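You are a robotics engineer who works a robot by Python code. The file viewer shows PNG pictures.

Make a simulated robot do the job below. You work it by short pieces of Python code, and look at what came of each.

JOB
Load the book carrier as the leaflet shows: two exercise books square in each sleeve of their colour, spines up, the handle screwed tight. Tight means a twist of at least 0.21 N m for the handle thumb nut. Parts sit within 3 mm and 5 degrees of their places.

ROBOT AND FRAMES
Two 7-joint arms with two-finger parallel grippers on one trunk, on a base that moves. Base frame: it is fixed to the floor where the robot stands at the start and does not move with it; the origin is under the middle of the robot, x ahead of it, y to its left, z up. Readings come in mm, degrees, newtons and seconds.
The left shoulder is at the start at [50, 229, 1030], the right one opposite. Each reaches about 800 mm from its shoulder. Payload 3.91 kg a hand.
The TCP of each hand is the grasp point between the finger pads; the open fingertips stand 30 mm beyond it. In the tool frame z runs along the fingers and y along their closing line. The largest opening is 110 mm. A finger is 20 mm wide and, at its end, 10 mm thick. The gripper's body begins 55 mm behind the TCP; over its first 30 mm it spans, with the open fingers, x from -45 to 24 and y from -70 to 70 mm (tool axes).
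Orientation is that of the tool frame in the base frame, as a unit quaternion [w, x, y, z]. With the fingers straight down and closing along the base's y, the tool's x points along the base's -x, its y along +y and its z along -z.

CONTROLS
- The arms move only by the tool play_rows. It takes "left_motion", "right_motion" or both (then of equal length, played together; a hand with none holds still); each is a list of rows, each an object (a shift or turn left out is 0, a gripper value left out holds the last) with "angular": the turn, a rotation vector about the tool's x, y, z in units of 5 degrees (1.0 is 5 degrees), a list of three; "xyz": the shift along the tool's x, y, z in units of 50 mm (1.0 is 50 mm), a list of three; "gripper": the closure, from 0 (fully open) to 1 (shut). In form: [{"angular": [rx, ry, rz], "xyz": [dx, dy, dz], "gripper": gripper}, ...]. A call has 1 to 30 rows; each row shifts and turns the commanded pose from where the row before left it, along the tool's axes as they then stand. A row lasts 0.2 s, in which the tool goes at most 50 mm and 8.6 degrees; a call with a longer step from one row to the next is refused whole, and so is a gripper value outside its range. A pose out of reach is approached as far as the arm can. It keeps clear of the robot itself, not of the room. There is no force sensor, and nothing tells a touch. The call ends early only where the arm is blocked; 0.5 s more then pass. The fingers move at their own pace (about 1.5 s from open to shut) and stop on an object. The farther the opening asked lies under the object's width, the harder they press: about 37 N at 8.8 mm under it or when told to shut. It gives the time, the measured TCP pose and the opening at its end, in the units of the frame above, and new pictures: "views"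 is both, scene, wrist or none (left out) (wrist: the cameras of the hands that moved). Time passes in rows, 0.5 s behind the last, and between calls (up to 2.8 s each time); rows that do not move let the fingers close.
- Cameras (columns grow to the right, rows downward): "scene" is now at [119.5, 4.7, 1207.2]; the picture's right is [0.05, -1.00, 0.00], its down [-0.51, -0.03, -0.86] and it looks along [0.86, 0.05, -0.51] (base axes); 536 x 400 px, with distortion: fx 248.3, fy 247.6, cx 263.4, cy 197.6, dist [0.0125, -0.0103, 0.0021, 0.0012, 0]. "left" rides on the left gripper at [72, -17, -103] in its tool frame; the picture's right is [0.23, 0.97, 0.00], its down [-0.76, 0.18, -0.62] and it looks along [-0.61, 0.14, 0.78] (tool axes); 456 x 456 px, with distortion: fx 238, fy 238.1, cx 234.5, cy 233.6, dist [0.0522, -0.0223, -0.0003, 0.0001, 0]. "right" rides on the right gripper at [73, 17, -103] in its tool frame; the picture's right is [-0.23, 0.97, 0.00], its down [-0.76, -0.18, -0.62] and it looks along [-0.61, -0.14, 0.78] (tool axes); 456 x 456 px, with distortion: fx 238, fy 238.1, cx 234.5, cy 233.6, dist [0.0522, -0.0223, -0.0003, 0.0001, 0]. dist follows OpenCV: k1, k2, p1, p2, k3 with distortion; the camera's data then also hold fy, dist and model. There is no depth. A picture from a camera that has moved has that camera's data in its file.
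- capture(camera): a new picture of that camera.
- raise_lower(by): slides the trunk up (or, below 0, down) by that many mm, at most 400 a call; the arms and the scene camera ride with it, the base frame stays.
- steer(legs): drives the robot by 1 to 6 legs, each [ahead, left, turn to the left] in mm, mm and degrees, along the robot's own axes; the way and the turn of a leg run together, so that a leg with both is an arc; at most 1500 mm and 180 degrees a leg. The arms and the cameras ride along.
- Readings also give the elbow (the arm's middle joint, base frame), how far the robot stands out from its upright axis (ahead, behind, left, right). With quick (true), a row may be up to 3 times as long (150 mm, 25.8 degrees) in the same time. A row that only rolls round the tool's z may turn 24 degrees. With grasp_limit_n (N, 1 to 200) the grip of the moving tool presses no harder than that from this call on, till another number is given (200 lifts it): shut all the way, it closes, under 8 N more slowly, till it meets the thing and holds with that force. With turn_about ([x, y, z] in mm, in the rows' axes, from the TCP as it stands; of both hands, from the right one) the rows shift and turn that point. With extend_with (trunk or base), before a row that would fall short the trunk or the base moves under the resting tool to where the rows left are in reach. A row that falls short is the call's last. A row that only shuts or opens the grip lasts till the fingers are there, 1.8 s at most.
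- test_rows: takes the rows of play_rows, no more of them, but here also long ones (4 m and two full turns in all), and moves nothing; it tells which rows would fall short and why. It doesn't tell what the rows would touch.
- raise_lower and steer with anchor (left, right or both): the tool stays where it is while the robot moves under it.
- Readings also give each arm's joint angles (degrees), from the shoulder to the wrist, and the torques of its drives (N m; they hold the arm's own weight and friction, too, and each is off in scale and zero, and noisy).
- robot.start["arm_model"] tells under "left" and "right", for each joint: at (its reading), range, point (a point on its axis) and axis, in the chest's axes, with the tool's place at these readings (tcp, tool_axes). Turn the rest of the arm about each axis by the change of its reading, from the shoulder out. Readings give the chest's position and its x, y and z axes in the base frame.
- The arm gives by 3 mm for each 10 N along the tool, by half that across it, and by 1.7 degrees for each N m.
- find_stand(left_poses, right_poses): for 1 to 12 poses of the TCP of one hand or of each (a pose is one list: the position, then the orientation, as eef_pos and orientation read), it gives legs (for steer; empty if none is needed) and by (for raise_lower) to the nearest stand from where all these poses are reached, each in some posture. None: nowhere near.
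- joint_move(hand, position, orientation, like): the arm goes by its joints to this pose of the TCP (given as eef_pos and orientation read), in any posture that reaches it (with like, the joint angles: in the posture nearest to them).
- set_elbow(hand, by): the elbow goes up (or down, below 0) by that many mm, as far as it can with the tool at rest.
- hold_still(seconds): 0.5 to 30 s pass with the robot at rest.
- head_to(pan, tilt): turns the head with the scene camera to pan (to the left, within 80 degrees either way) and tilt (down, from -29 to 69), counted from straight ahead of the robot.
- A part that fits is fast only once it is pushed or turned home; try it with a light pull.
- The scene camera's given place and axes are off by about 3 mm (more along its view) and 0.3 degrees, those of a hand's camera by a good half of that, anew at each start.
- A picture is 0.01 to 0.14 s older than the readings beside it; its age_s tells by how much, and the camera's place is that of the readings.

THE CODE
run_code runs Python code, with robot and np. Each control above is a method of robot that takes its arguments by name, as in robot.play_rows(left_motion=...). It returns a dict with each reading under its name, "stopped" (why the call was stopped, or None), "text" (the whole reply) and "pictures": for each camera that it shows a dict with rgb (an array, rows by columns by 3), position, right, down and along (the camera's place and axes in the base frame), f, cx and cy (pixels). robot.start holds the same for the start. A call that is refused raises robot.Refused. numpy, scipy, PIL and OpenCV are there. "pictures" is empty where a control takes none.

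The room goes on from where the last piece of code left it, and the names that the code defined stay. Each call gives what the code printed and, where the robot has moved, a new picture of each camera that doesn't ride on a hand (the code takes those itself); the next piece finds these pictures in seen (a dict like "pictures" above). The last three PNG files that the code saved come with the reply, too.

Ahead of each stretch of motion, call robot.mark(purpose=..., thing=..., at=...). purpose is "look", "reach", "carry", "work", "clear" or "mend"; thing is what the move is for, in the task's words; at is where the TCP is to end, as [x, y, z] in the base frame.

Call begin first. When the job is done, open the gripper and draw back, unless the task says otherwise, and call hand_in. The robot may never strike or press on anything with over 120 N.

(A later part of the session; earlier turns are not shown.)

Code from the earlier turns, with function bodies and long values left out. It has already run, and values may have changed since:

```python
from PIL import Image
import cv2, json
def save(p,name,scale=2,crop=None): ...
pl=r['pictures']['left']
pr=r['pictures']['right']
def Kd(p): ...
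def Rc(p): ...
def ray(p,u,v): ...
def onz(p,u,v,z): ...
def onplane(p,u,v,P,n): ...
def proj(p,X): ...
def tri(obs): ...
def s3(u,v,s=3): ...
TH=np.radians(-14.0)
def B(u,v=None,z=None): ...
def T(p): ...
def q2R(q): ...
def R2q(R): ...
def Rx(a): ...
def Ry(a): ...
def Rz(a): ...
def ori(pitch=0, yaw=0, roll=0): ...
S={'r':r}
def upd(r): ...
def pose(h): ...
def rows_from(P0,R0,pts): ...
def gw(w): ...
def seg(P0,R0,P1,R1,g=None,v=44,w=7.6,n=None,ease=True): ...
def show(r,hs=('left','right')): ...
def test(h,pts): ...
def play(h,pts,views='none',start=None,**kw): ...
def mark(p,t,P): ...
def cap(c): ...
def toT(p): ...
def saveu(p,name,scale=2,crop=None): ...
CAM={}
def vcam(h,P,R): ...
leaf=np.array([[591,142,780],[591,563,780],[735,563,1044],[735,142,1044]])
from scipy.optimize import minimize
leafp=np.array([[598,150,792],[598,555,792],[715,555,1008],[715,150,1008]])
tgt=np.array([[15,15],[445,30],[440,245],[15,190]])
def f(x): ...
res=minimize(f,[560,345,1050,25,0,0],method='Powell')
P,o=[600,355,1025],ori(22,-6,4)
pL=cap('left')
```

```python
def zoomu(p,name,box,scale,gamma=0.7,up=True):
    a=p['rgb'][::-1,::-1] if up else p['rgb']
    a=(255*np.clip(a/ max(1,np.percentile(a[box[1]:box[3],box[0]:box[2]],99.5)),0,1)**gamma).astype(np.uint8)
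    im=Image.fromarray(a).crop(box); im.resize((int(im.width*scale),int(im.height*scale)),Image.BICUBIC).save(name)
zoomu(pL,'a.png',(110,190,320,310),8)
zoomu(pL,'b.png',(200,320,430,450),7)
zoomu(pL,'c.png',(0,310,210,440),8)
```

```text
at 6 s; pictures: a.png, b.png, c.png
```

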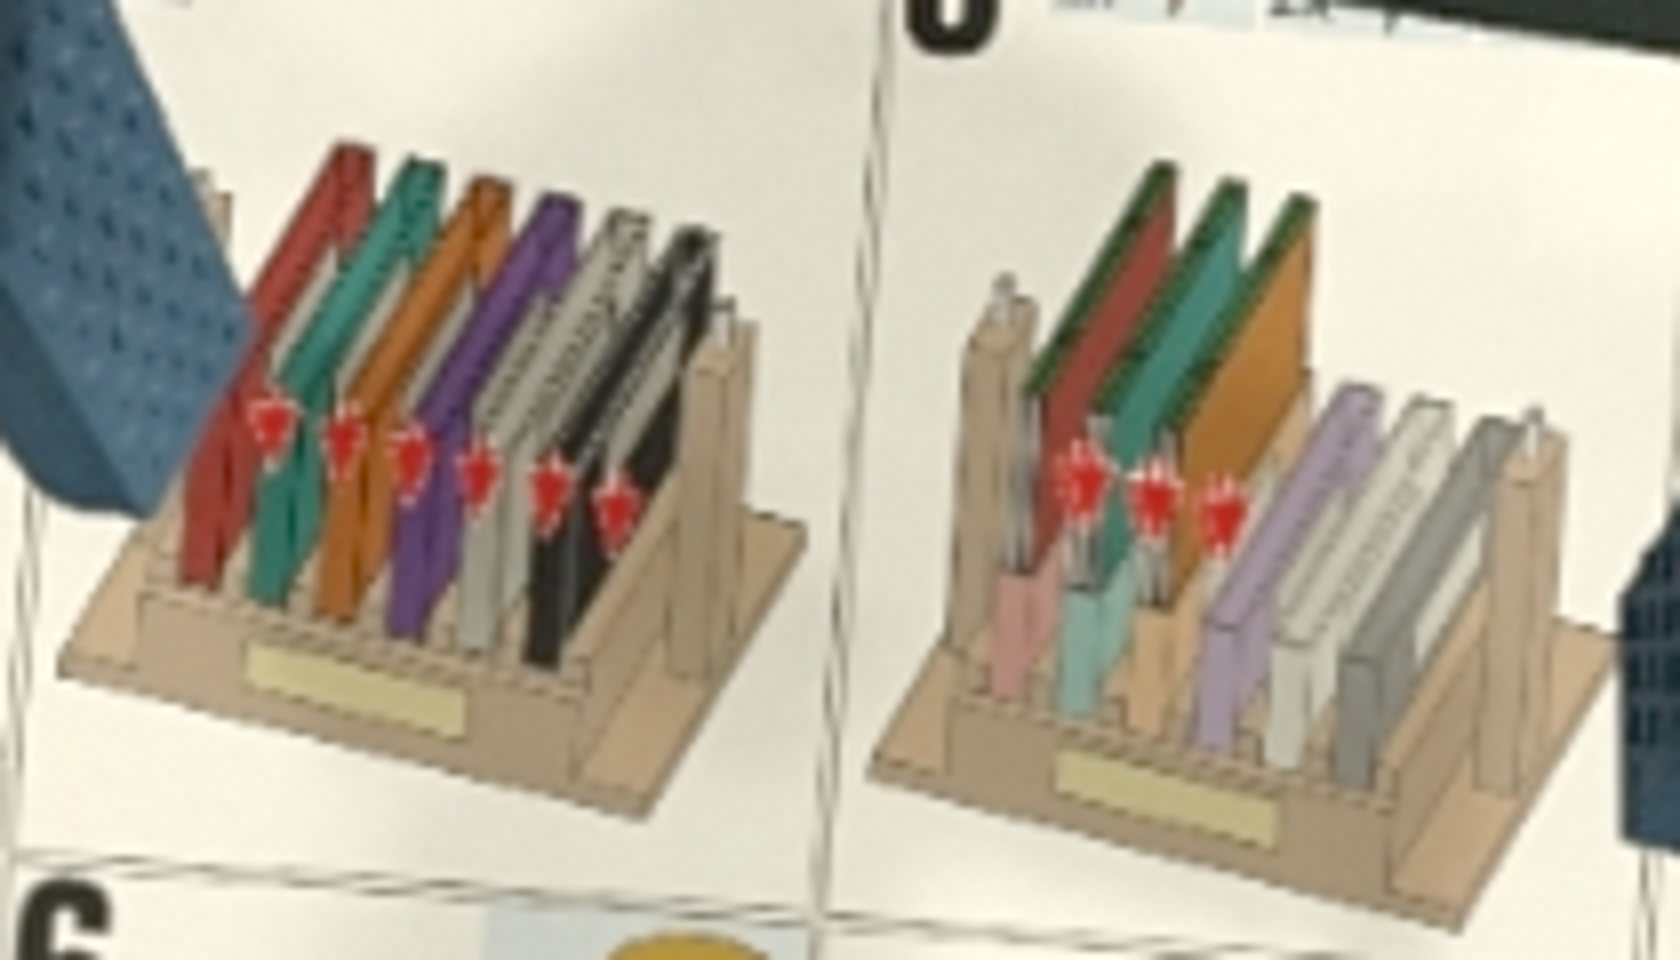

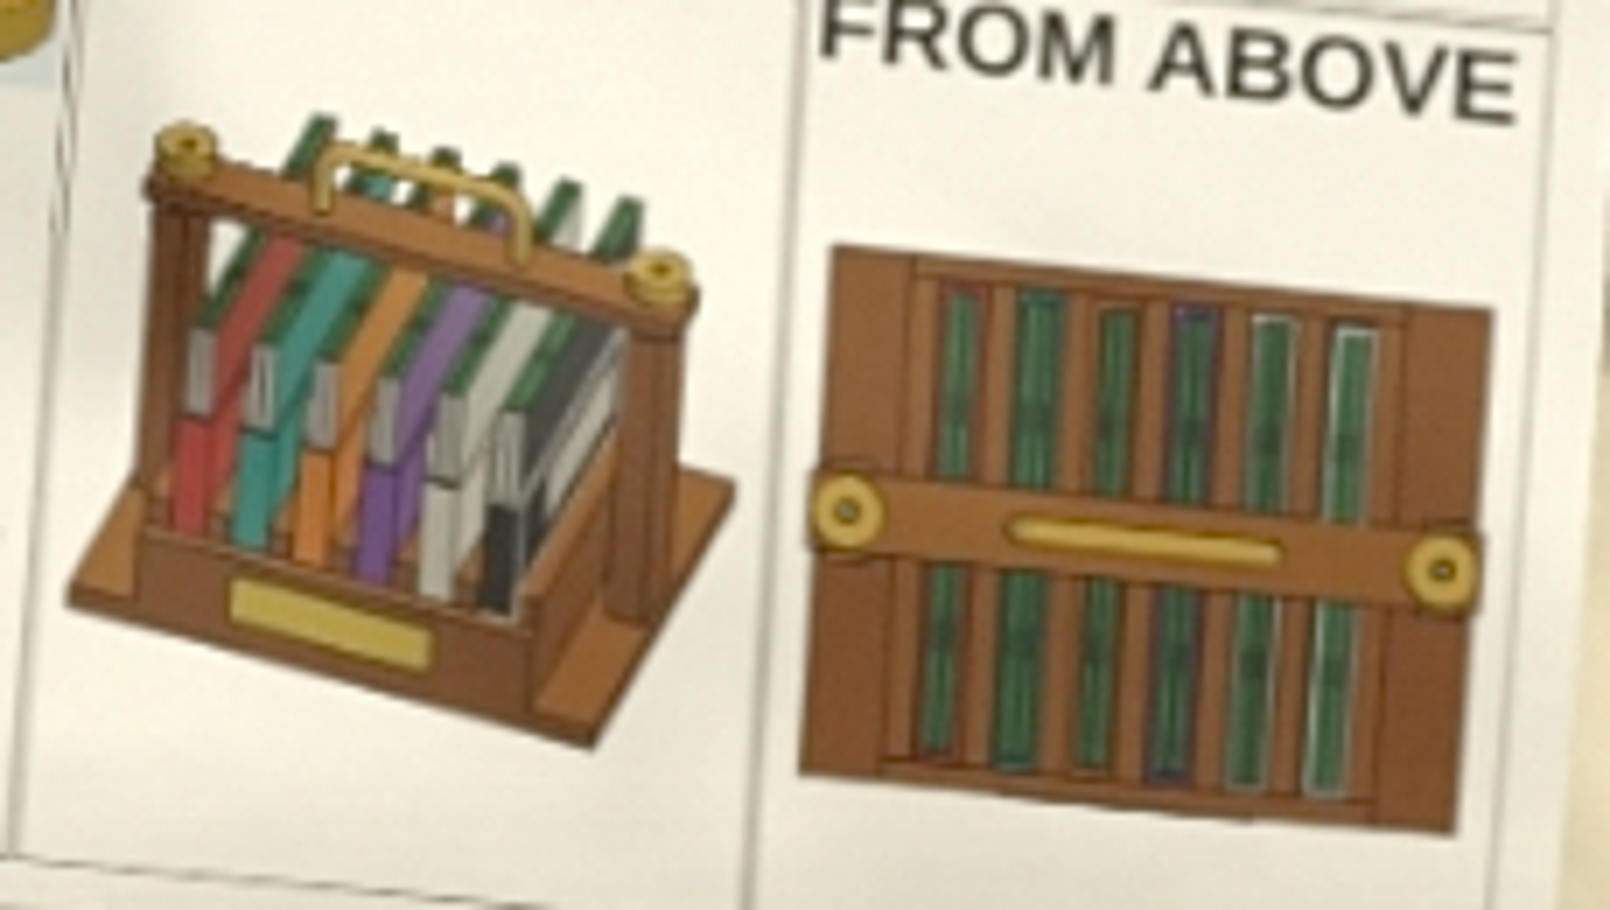

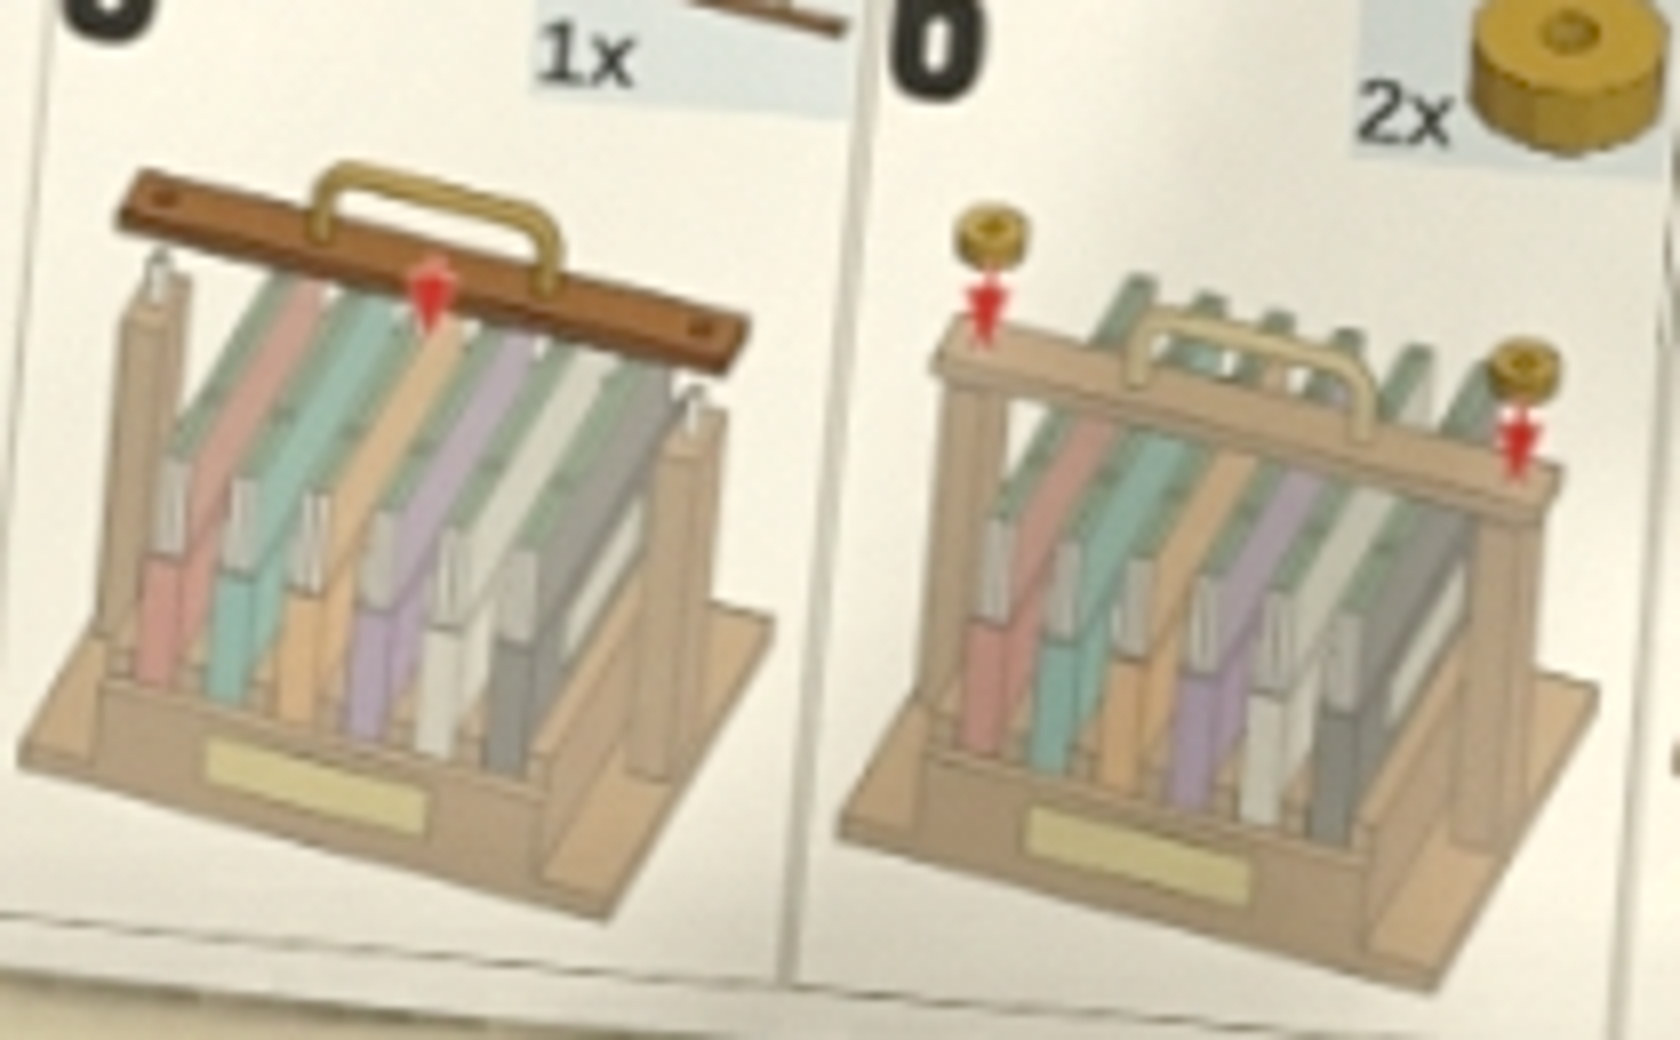

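```python
P=T([590,285,1170]); o=ori(5,14)
mark('reach','sleeves',P)
r=play('left',seg(*pose('left'),P,o))
def steer_to(u,v,head=0):
    x,y,hd=S['r']['robot x, y, heading']; tg=B(u,v,0)[:2]-[x,y]
    th=np.radians(np.degrees(TH)+head-hd); a=-(np.radians(hd)+th/2)
    k=1 if abs(th)<1e-4 else (th/2)/np.sin(th/2)
    d=k*np.array([[np.cos(a),-np.sin(a)],[np.sin(a),np.cos(a)]])@tg
    return [[float(d[0]),float(d[1]),float(np.degrees(th))]]
legs=steer_to(300,200);print(legs)
mark('reach','sleeves',[890,485,1170])
r=upd(robot.steer(legs=legs)); print(r['text']); show(r)
r=upd(robot.head_to(pan=0,tilt=48))
ps4=toT(r['pictures']['scene']); save(ps4,'s.png',3)
pl4=cap('left'); saveu(pl4,'l.png',3.5,(0,0,456,310))
```

```text
t 7.7 stopped None
left [ 504.4  420.  1167.2] x [-0.968, -0.235, -0.088] y [-0.236, 0.972, -0.002] z [0.086, 0.019, -0.996] w 110.1 q [95.8, 38.2, -83.7, 65.7, 87.9, -96.4, 27.2] elb [ 196.5  462.4 1299.1]
[[322.91918056563867, 161.4241808543535, -13.8]]
time: 10.4
left_eef_pos: [981.3, 255.2, 1167.9]
left_orientation: [0.042, 0.123, 0.992, -0.007]
left_grip_width: 110.1
left_joint angles: [95.8, 38.2, -83.7, 65.7, 87.9, -96.4, 27.1]
left_joint torques: [13.63, -1.14, 6.34, -1.3, -0.12, 0.06, -0.16]
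left_elbow: [729.9, 442.4, 1298.9]
right_eef_pos: [475.9, -335.7, 1228.6]
right_orientation: [0.0, 0.12, 0.993, -0.001]
right_grip_width: 110.0
right_joint angles: [47.9, 116.9, -27.0, 128.3, -61.2, 96.8, -156.9]
right_joint torques: [1.89, 7.17, 4.81, -2.51, 0.04, 0.01, 0.06]
right_elbow: [180.8, -367.6, 1375.6]
trunk travel left (down, up): [-493.0, 10.0]
robot x, y, heading: [335.8, 118.3, -13.7]
stands out: [631.0, 295.0, 468.0, 580.0]
chest position: [338.7, 118.9, 1272.9]
chest axes: [[0.9711, -0.2386, -0.0004], [0.2386, 0.9711, -0.0001], [0.0004, 0.0, 1.0]]
head pan, tilt: [3.0, 30.5]
t 10.4 stopped None
left [ 890.4  485.  1167.9] x [-0.996, 0.002, -0.085] y [0.003, 1.0, -0.004] z [0.085, -0.004, -0.996] w 110.1 q [95.8, 38.2, -83.7, 65.7, 87.9, -96.4, 27.1] elb [ 601.2  605.8 1298.9]
right [ 543.  -210.6 1228.6] x [-1.0, -0.004, -0.0] y [-0.004, 1.0, -0.002] z [0.0, -0.002, -1.0] w 110.0 q [47.9, 116.9, -27.0, 128.3, -61.2, 96.8, -156.9] elb [ 264.4 -312.9 1375.6]
at 12 s; pictures: scene, s.png, l.png
```

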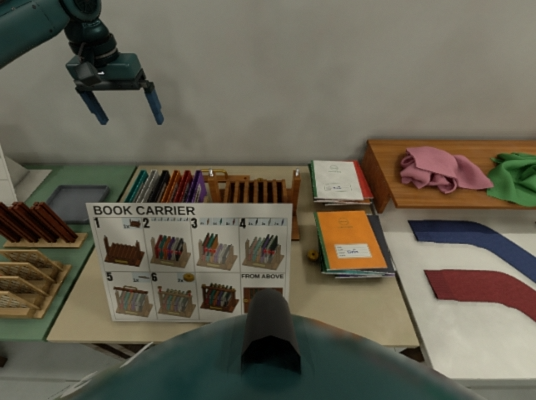

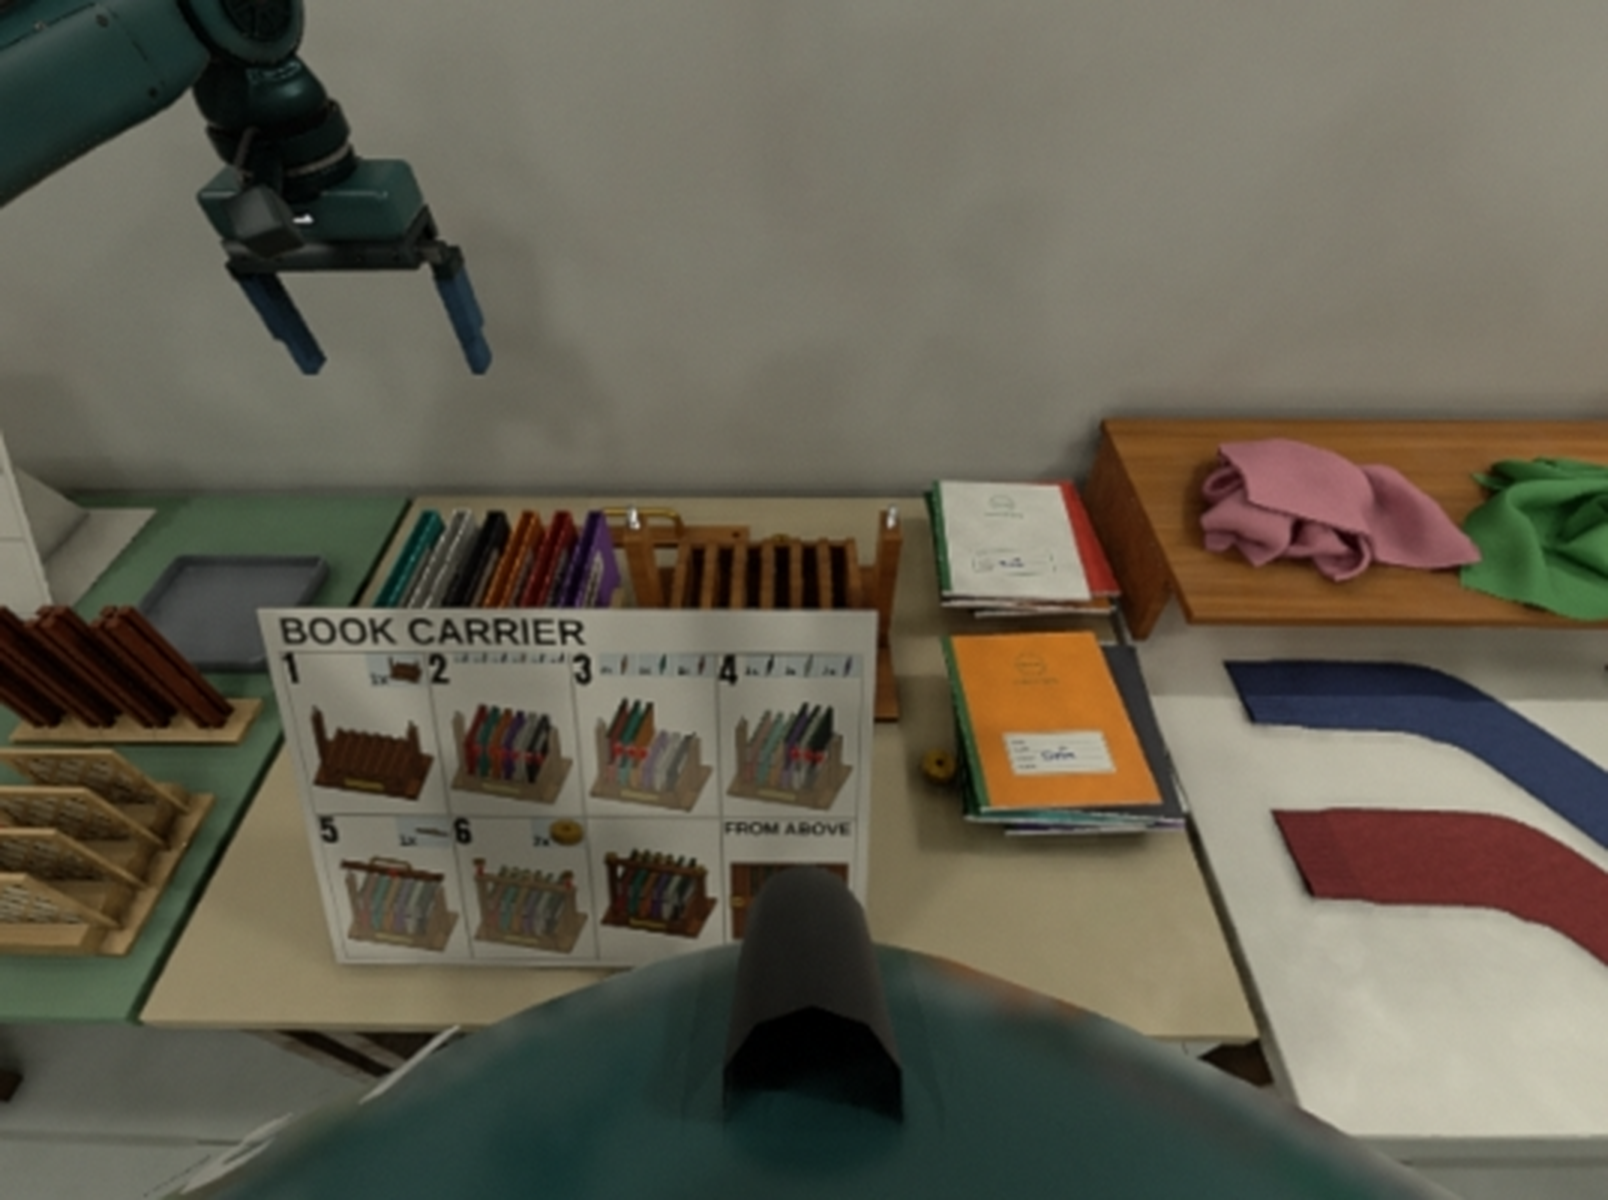

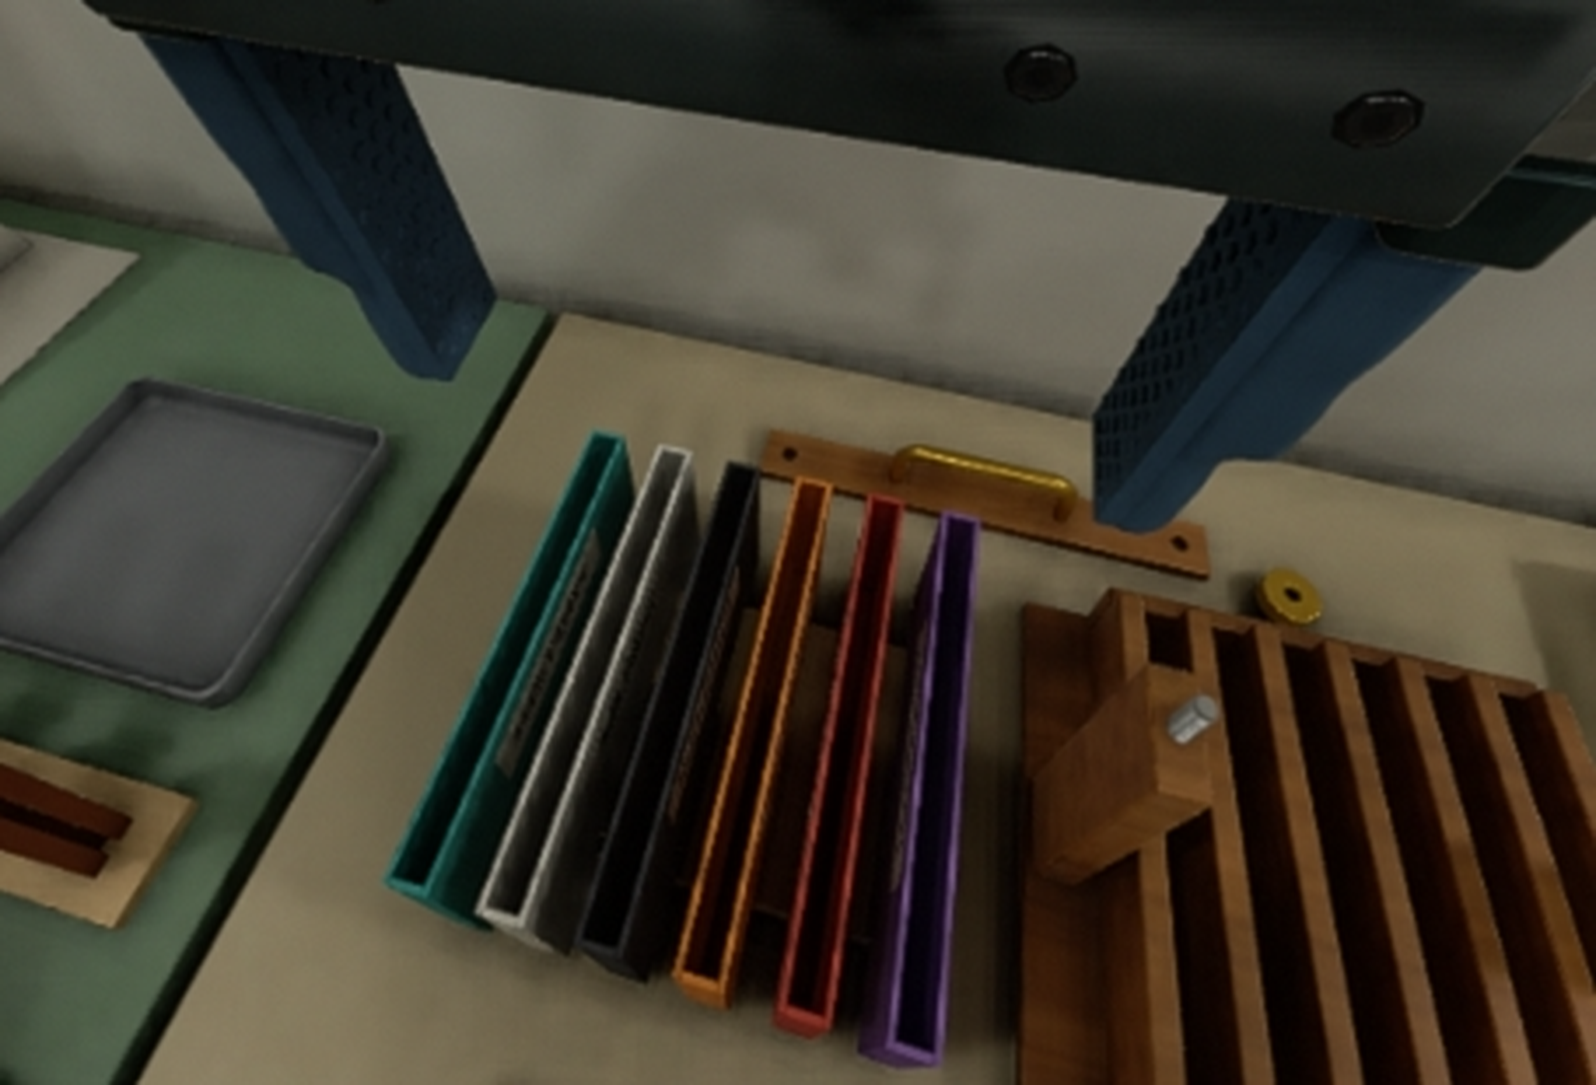

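```python
zoomu(ps4,'a.png',(115,155,315,215),8,up=False)
zoomu(ps4,'b.png',(285,150,405,290),9,up=False)
pr4=cap('right'); zoomu(pr4,'c.png',(0,146,456,456),3.5)
```

```text
at 12 s; pictures: a.png, b.png, c.png
```

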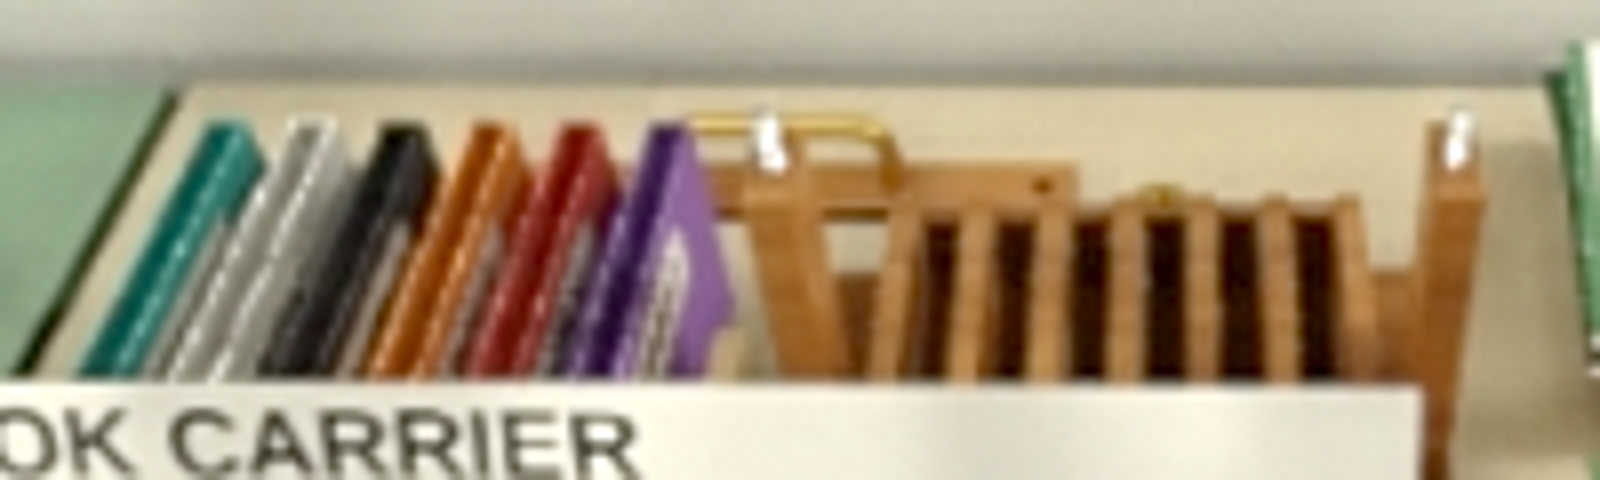

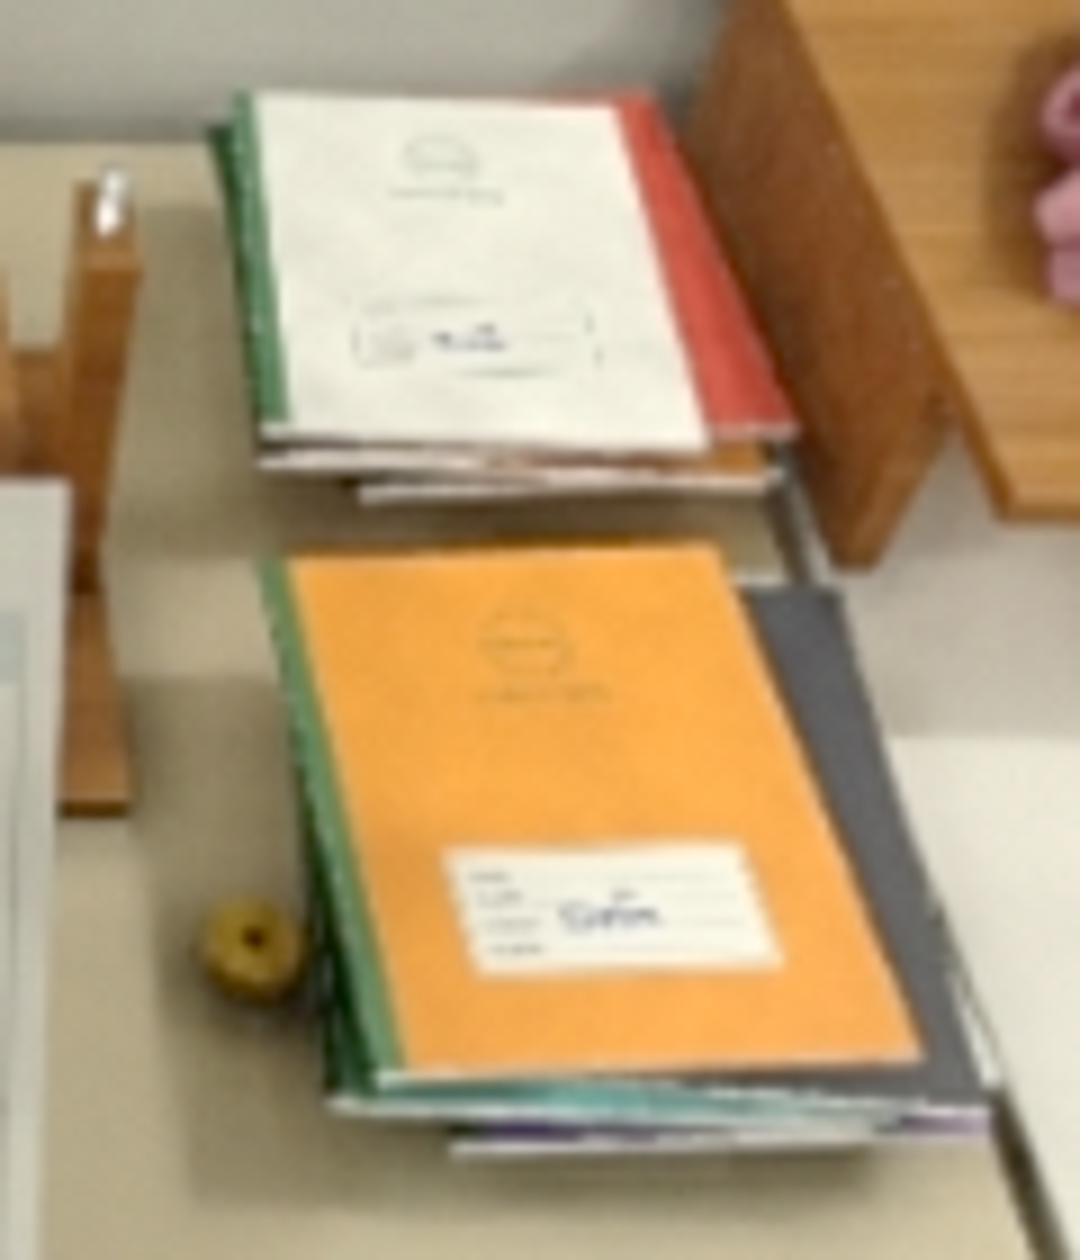

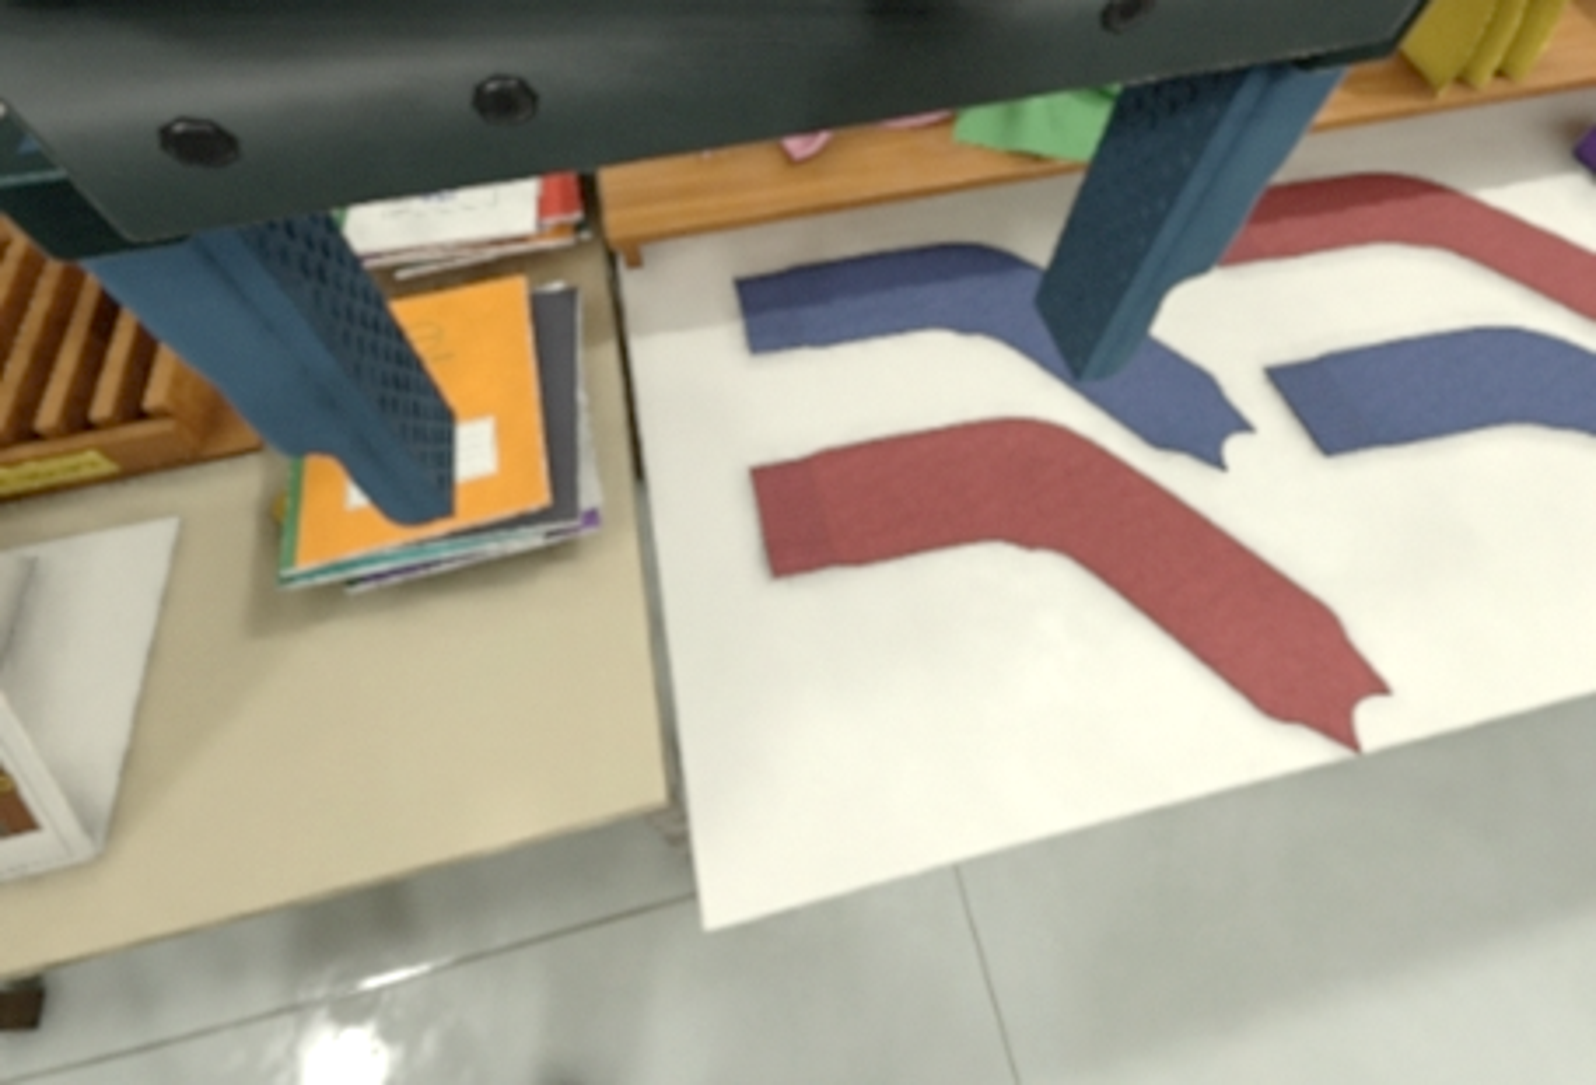

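```python
from PIL import ImageDraw
def flip(p):
    q=dict(p); q['rgb']=np.ascontiguousarray(p['rgb'][::-1,::-1]); q['right']=-p['right']; q['down']=-p['down']
    q['cx']=455-p['cx']; q['cy']=455-p['cy']; d=np.array(p['dist'],float); d[2:4]*=-1; q['dist']=d; return q
def enh(a,gamma=0.7):
    return (255*np.clip(a/max(1,np.percentile(a,99.7)),0,1)**gamma).astype(np.uint8)
def view(p,name,box=None,scale=None,gamma=0.7,segs=None,pts=None,step=10):
    H,W=p['rgb'].shape[:2]; box=box or (0,0,W,H); scale=scale or min(1500/(box[2]-box[0]),1200/(box[3]-box[1]))
    im=Image.fromarray(enh(p['rgb'][box[1]:box[3],box[0]:box[2]],gamma)); im=im.resize((int(im.width*scale),int(im.height*scale)),Image.BICUBIC)
    d=ImageDraw.Draw(im); m=lambda q:((q[0]-box[0]+.5)*scale,(q[1]-box[1]+.5)*scale)
    if scale<4: step=max(step,20)
    for x in range(-(-box[0]//step)*step,box[2],step):
        X=m((x,0))[0]; d.line([(X,0),(X,8)],fill=(255,255,0)); d.text((X+2,8),str(x),fill=(255,255,0))
    for y in range(-(-box[1]//step)*step,box[3],step):
        Y=m((0,y))[1]; d.line([(0,Y),(8,Y)],fill=(255,255,0)); d.text((10,Y-5),str(y),fill=(255,255,0))
    for a,b in (segs or []):
        X=np.linspace(a,b,12); 
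        if ((X-p['position'])@p['along']).min()<10: continue
        d.line([m(q) for q in proj(p,X)],fill=(0,255,255),width=1)
    for X in (pts if pts is not None else []):
        x,y=m(proj(p,X)[0]); d.line([(x-5,y),(x+5,y)],fill=(255,0,255)); d.line([(x,y-5),(x,y+5)],fill=(255,0,255))
    im.save(name); return scale
def warp(p,O,ea,eb,ar,br,res):
    a=np.arange(ar[0],ar[1],res*np.sign(ar[1]-ar[0]));b=np.arange(br[0],br[1],res*np.sign(br[1]-br[0]))
    X=np.array(O,float)+a[None,:,None]*np.array(ea,float)+b[:,None,None]*np.array(eb,float)
    uv=fproj(p,X.reshape(-1,3)).reshape(len(b),len(a),2).astype(np.float32)
    return cv2.remap(p['rgb'],uv[...,0],uv[...,1],cv2.INTER_CUBIC),a,b
def fproj(p,X):
    Xc=(np.atleast_2d(X)-p['position'])@Rc(p); z=np.maximum(Xc[:,2],1e-3); x=Xc[:,0]/z;y=Xc[:,1]/z; r2=x*x+y*y
    k1,k2,p1,p2,k3=p['dist']; r2c=np.minimum(r2,3); f=1+k1*r2c+k2*r2c**2
    return np.stack([p['f']*(x*f+2*p1*x*y+p2*(r2+2*x*x))+p['cx'],p['fy']*(y*f+p1*(r2+2*y*y)+2*p2*x*y)+p['cy']],1)
def gridimg(img,a,b,step=10,gamma=0.7,lines=True):
    im=Image.fromarray(enh(img,gamma)); d=ImageDraw.Draw(im,'RGBA')
    for t in np.arange(np.ceil(a.min()/step)*step,a.max(),step):
        X=(t-a[0])/(a[1]-a[0]); d.line([(X,0),(X,im.height if lines else 8)],fill=(0,255,255,70)); d.text((X+2,2),'%d'%t,fill=(255,255,0))
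    for t in np.arange(np.ceil(b.min()/step)*step,b.max(),step):
        Y=(t-b[0])/(b[1]-b[0]); d.line([(0,Y),(im.width if lines else 8,Y)],fill=(0,255,255,70)); d.text((2,Y+1),'%d'%t,fill=(255,255,0))
    return im
def ortho(p,z,ur,vr,name=None,res=None,step=10,gamma=0.7):
    res=res or max((vr[1]-vr[0])/1500,(ur[1]-ur[0])/1200)
    img,a,b=warp(p,[0,0,z],[0,1,0],[1,0,0],vr[::-1],ur[::-1],res); im=gridimg(img,a,b,step,gamma)
    if name: im.save(name)
    return im
fl4=flip(pl4); fr4=flip(pr4)
def L(x,y): return ((x+.5)/3.5-.5,146+(y+.5)/3.5-.5)
def A_(x,y): return (115+(x+.5)/8-.5,155+(y+.5)/8-.5)
for n,a,b in [('teal far',(607,434),(226,122)),('white far',(675,448),(317,120)),('orange far',(815,482),(495,122)),('purple far',(961,516),(670,122)),('stud top',(1207,710),(765,117)),('handle R hole',(1179,543),(1043,186)),('nut',(1292,594),(1160,196)),('table BL',(562,314),(187,88))]:
    print(n,*tri([(fl4,*L(*a)),(ps4,*A_(*b))]))
```

```text
teal far [1026.6  600.9  875.5] [0.2, 0.2]
white far [1025.9  562.4  877.3] [0.1, 0.1]
orange far [1021.8  486.8  880.4] [0.5, 0.5]
purple far [1018.9  413.6  883.6] [0.8, 0.8]
stud top [921.5 345.8 972.8] [1.3, 1.3]
handle R hole [1088.1  270.2  783.7] [1.4, 1.4]
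nut [1066.2  215.8  796.4] [0.2, 0.2]
table BL [1185.9  714.7  758.1] [1.4, 1.4]
at 12 s; pictures: none, as the robot has not moved
```

```python
ortho(fl4,880,(790,1050),(330,640),'a.png')
ortho(fl4,835,(790,1080),(80,400),'b.png')
view(fl4,'c.png',(100,260,300,456))
```

```text
at 12 s; pictures: a.png, b.png, c.png
```

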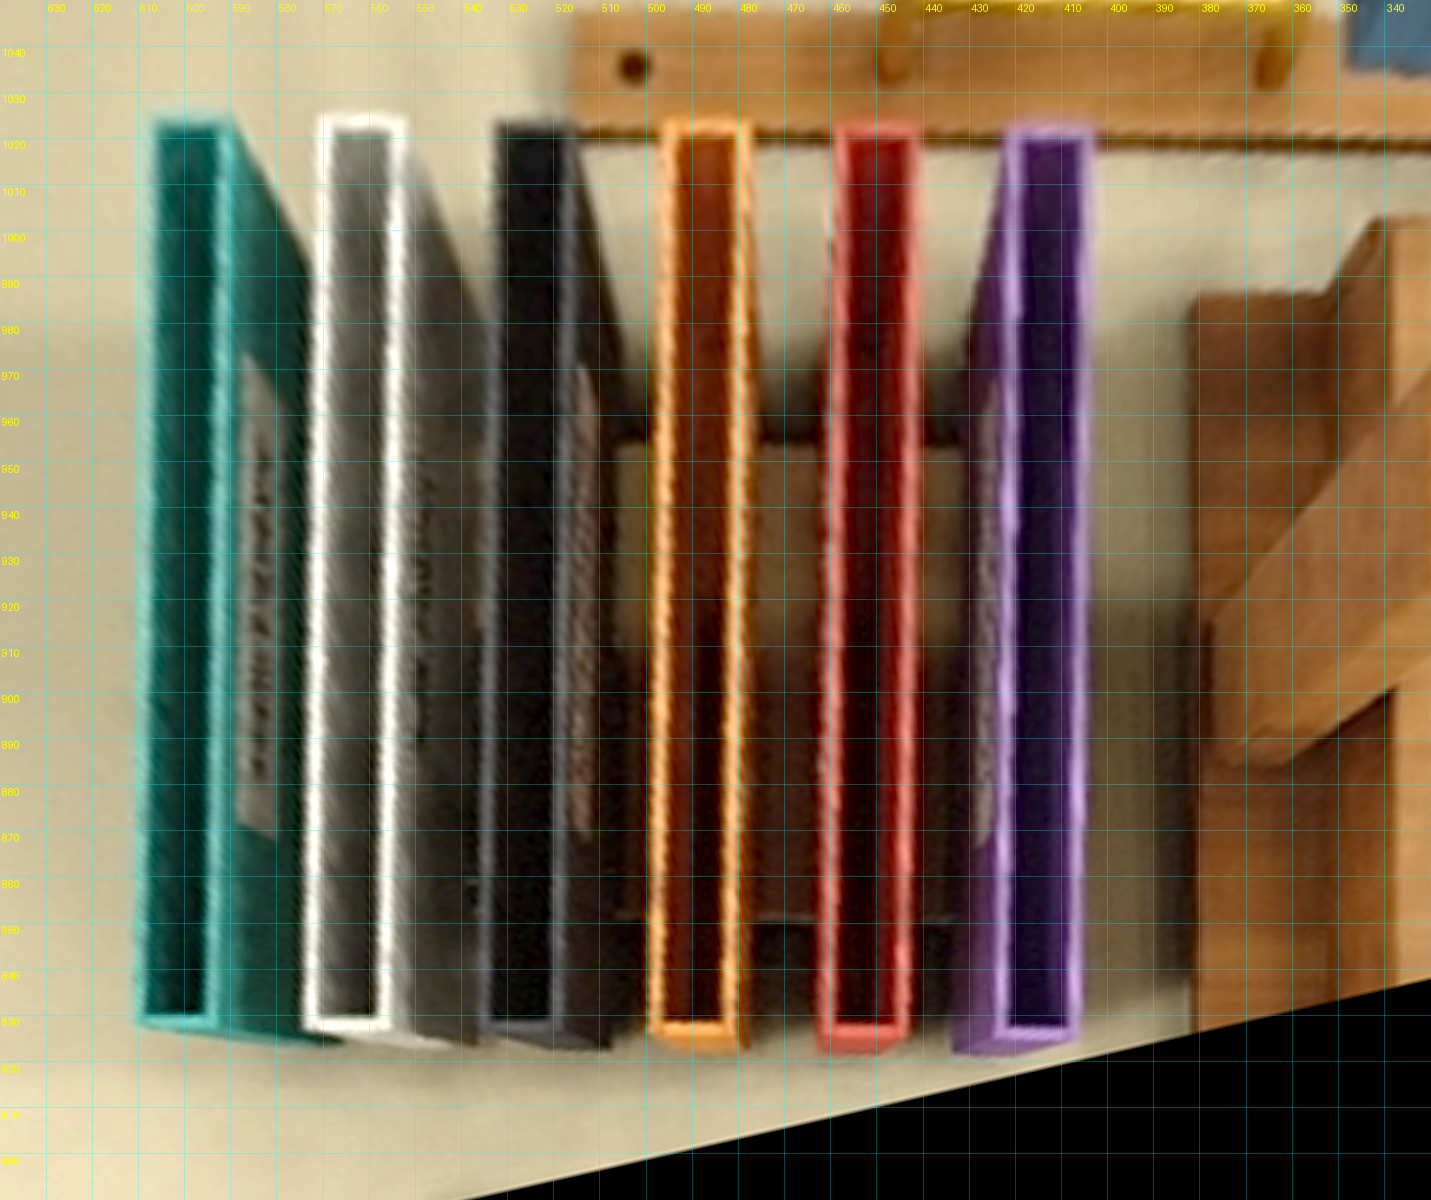

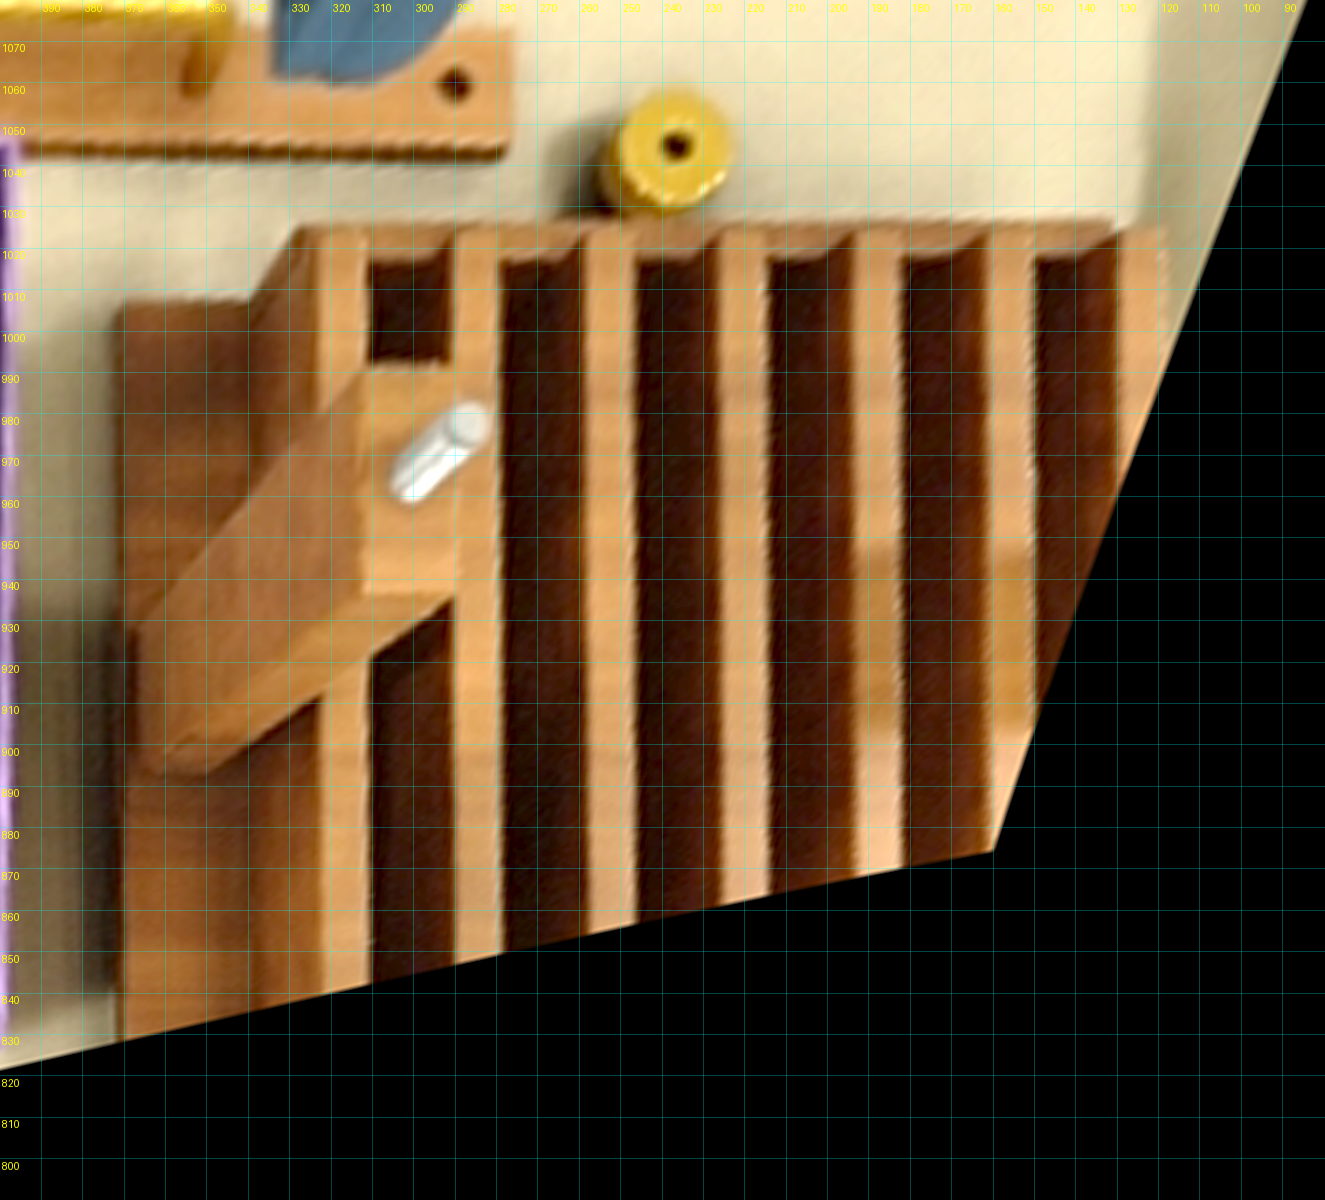

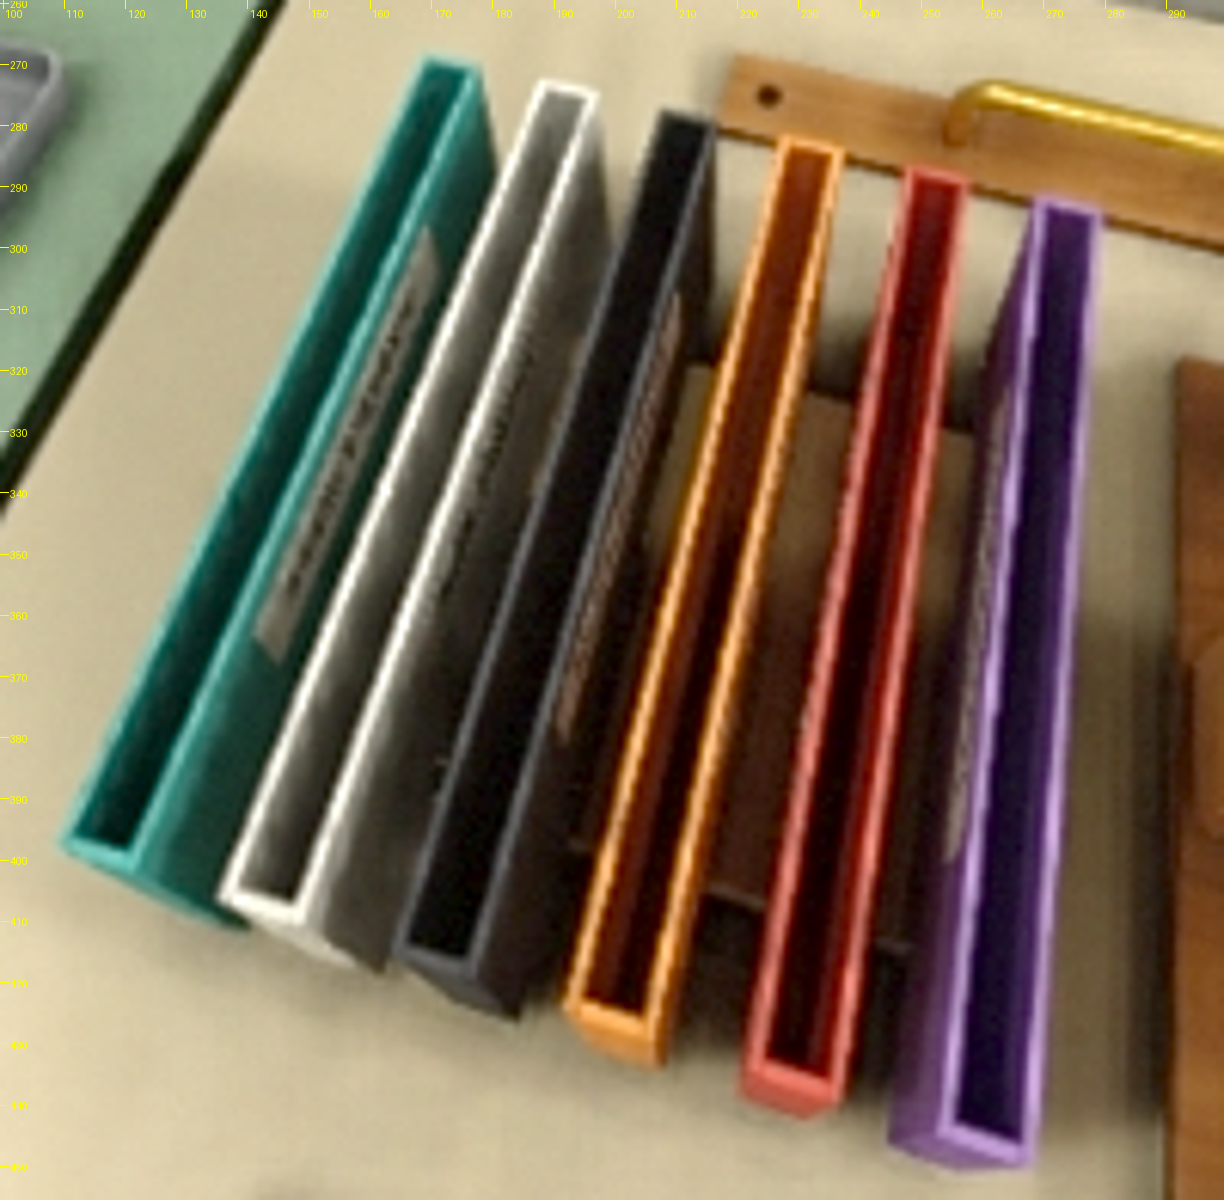

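```python
def toolcam(h,p):
    # picture p (flipped), camera expressed in the tool frame
    c,Rr,_=CAM[h]; q=dict(p); q['position']=c; q['right'],q['down'],q['along']=-Rr[:,0],-Rr[:,1],Rr[:,2]; return q
def boxsegs(lo,hi,P=np.zeros(3),R=np.eye(3)):
    import itertools
    c=[np.array(q,float) for q in itertools.product(*zip(lo,hi))]
    return [(P+R@c[i],P+R@c[j]) for i in range(8) for j in range(i+1,8) if bin(i^j).count('1')==1]
def fing(w): return boxsegs([-10,w/2,-30],[10,w/2+10,30])+boxsegs([-10,-w/2-10,-30],[10,-w/2,30])
view(toolcam('left',flip(pL)),'a.png',(20,140,180,280),segs=fing(110),gamma=.5)
view(toolcam('left',flip(pL)),'b.png',(290,180,450,320),segs=fing(110),gamma=.5)
view(toolcam('right',fr4),'c.png',(0,140,456,320),segs=fing(110),gamma=.5)
```

```text
at 12 s; pictures: a.png, b.png, c.png
```

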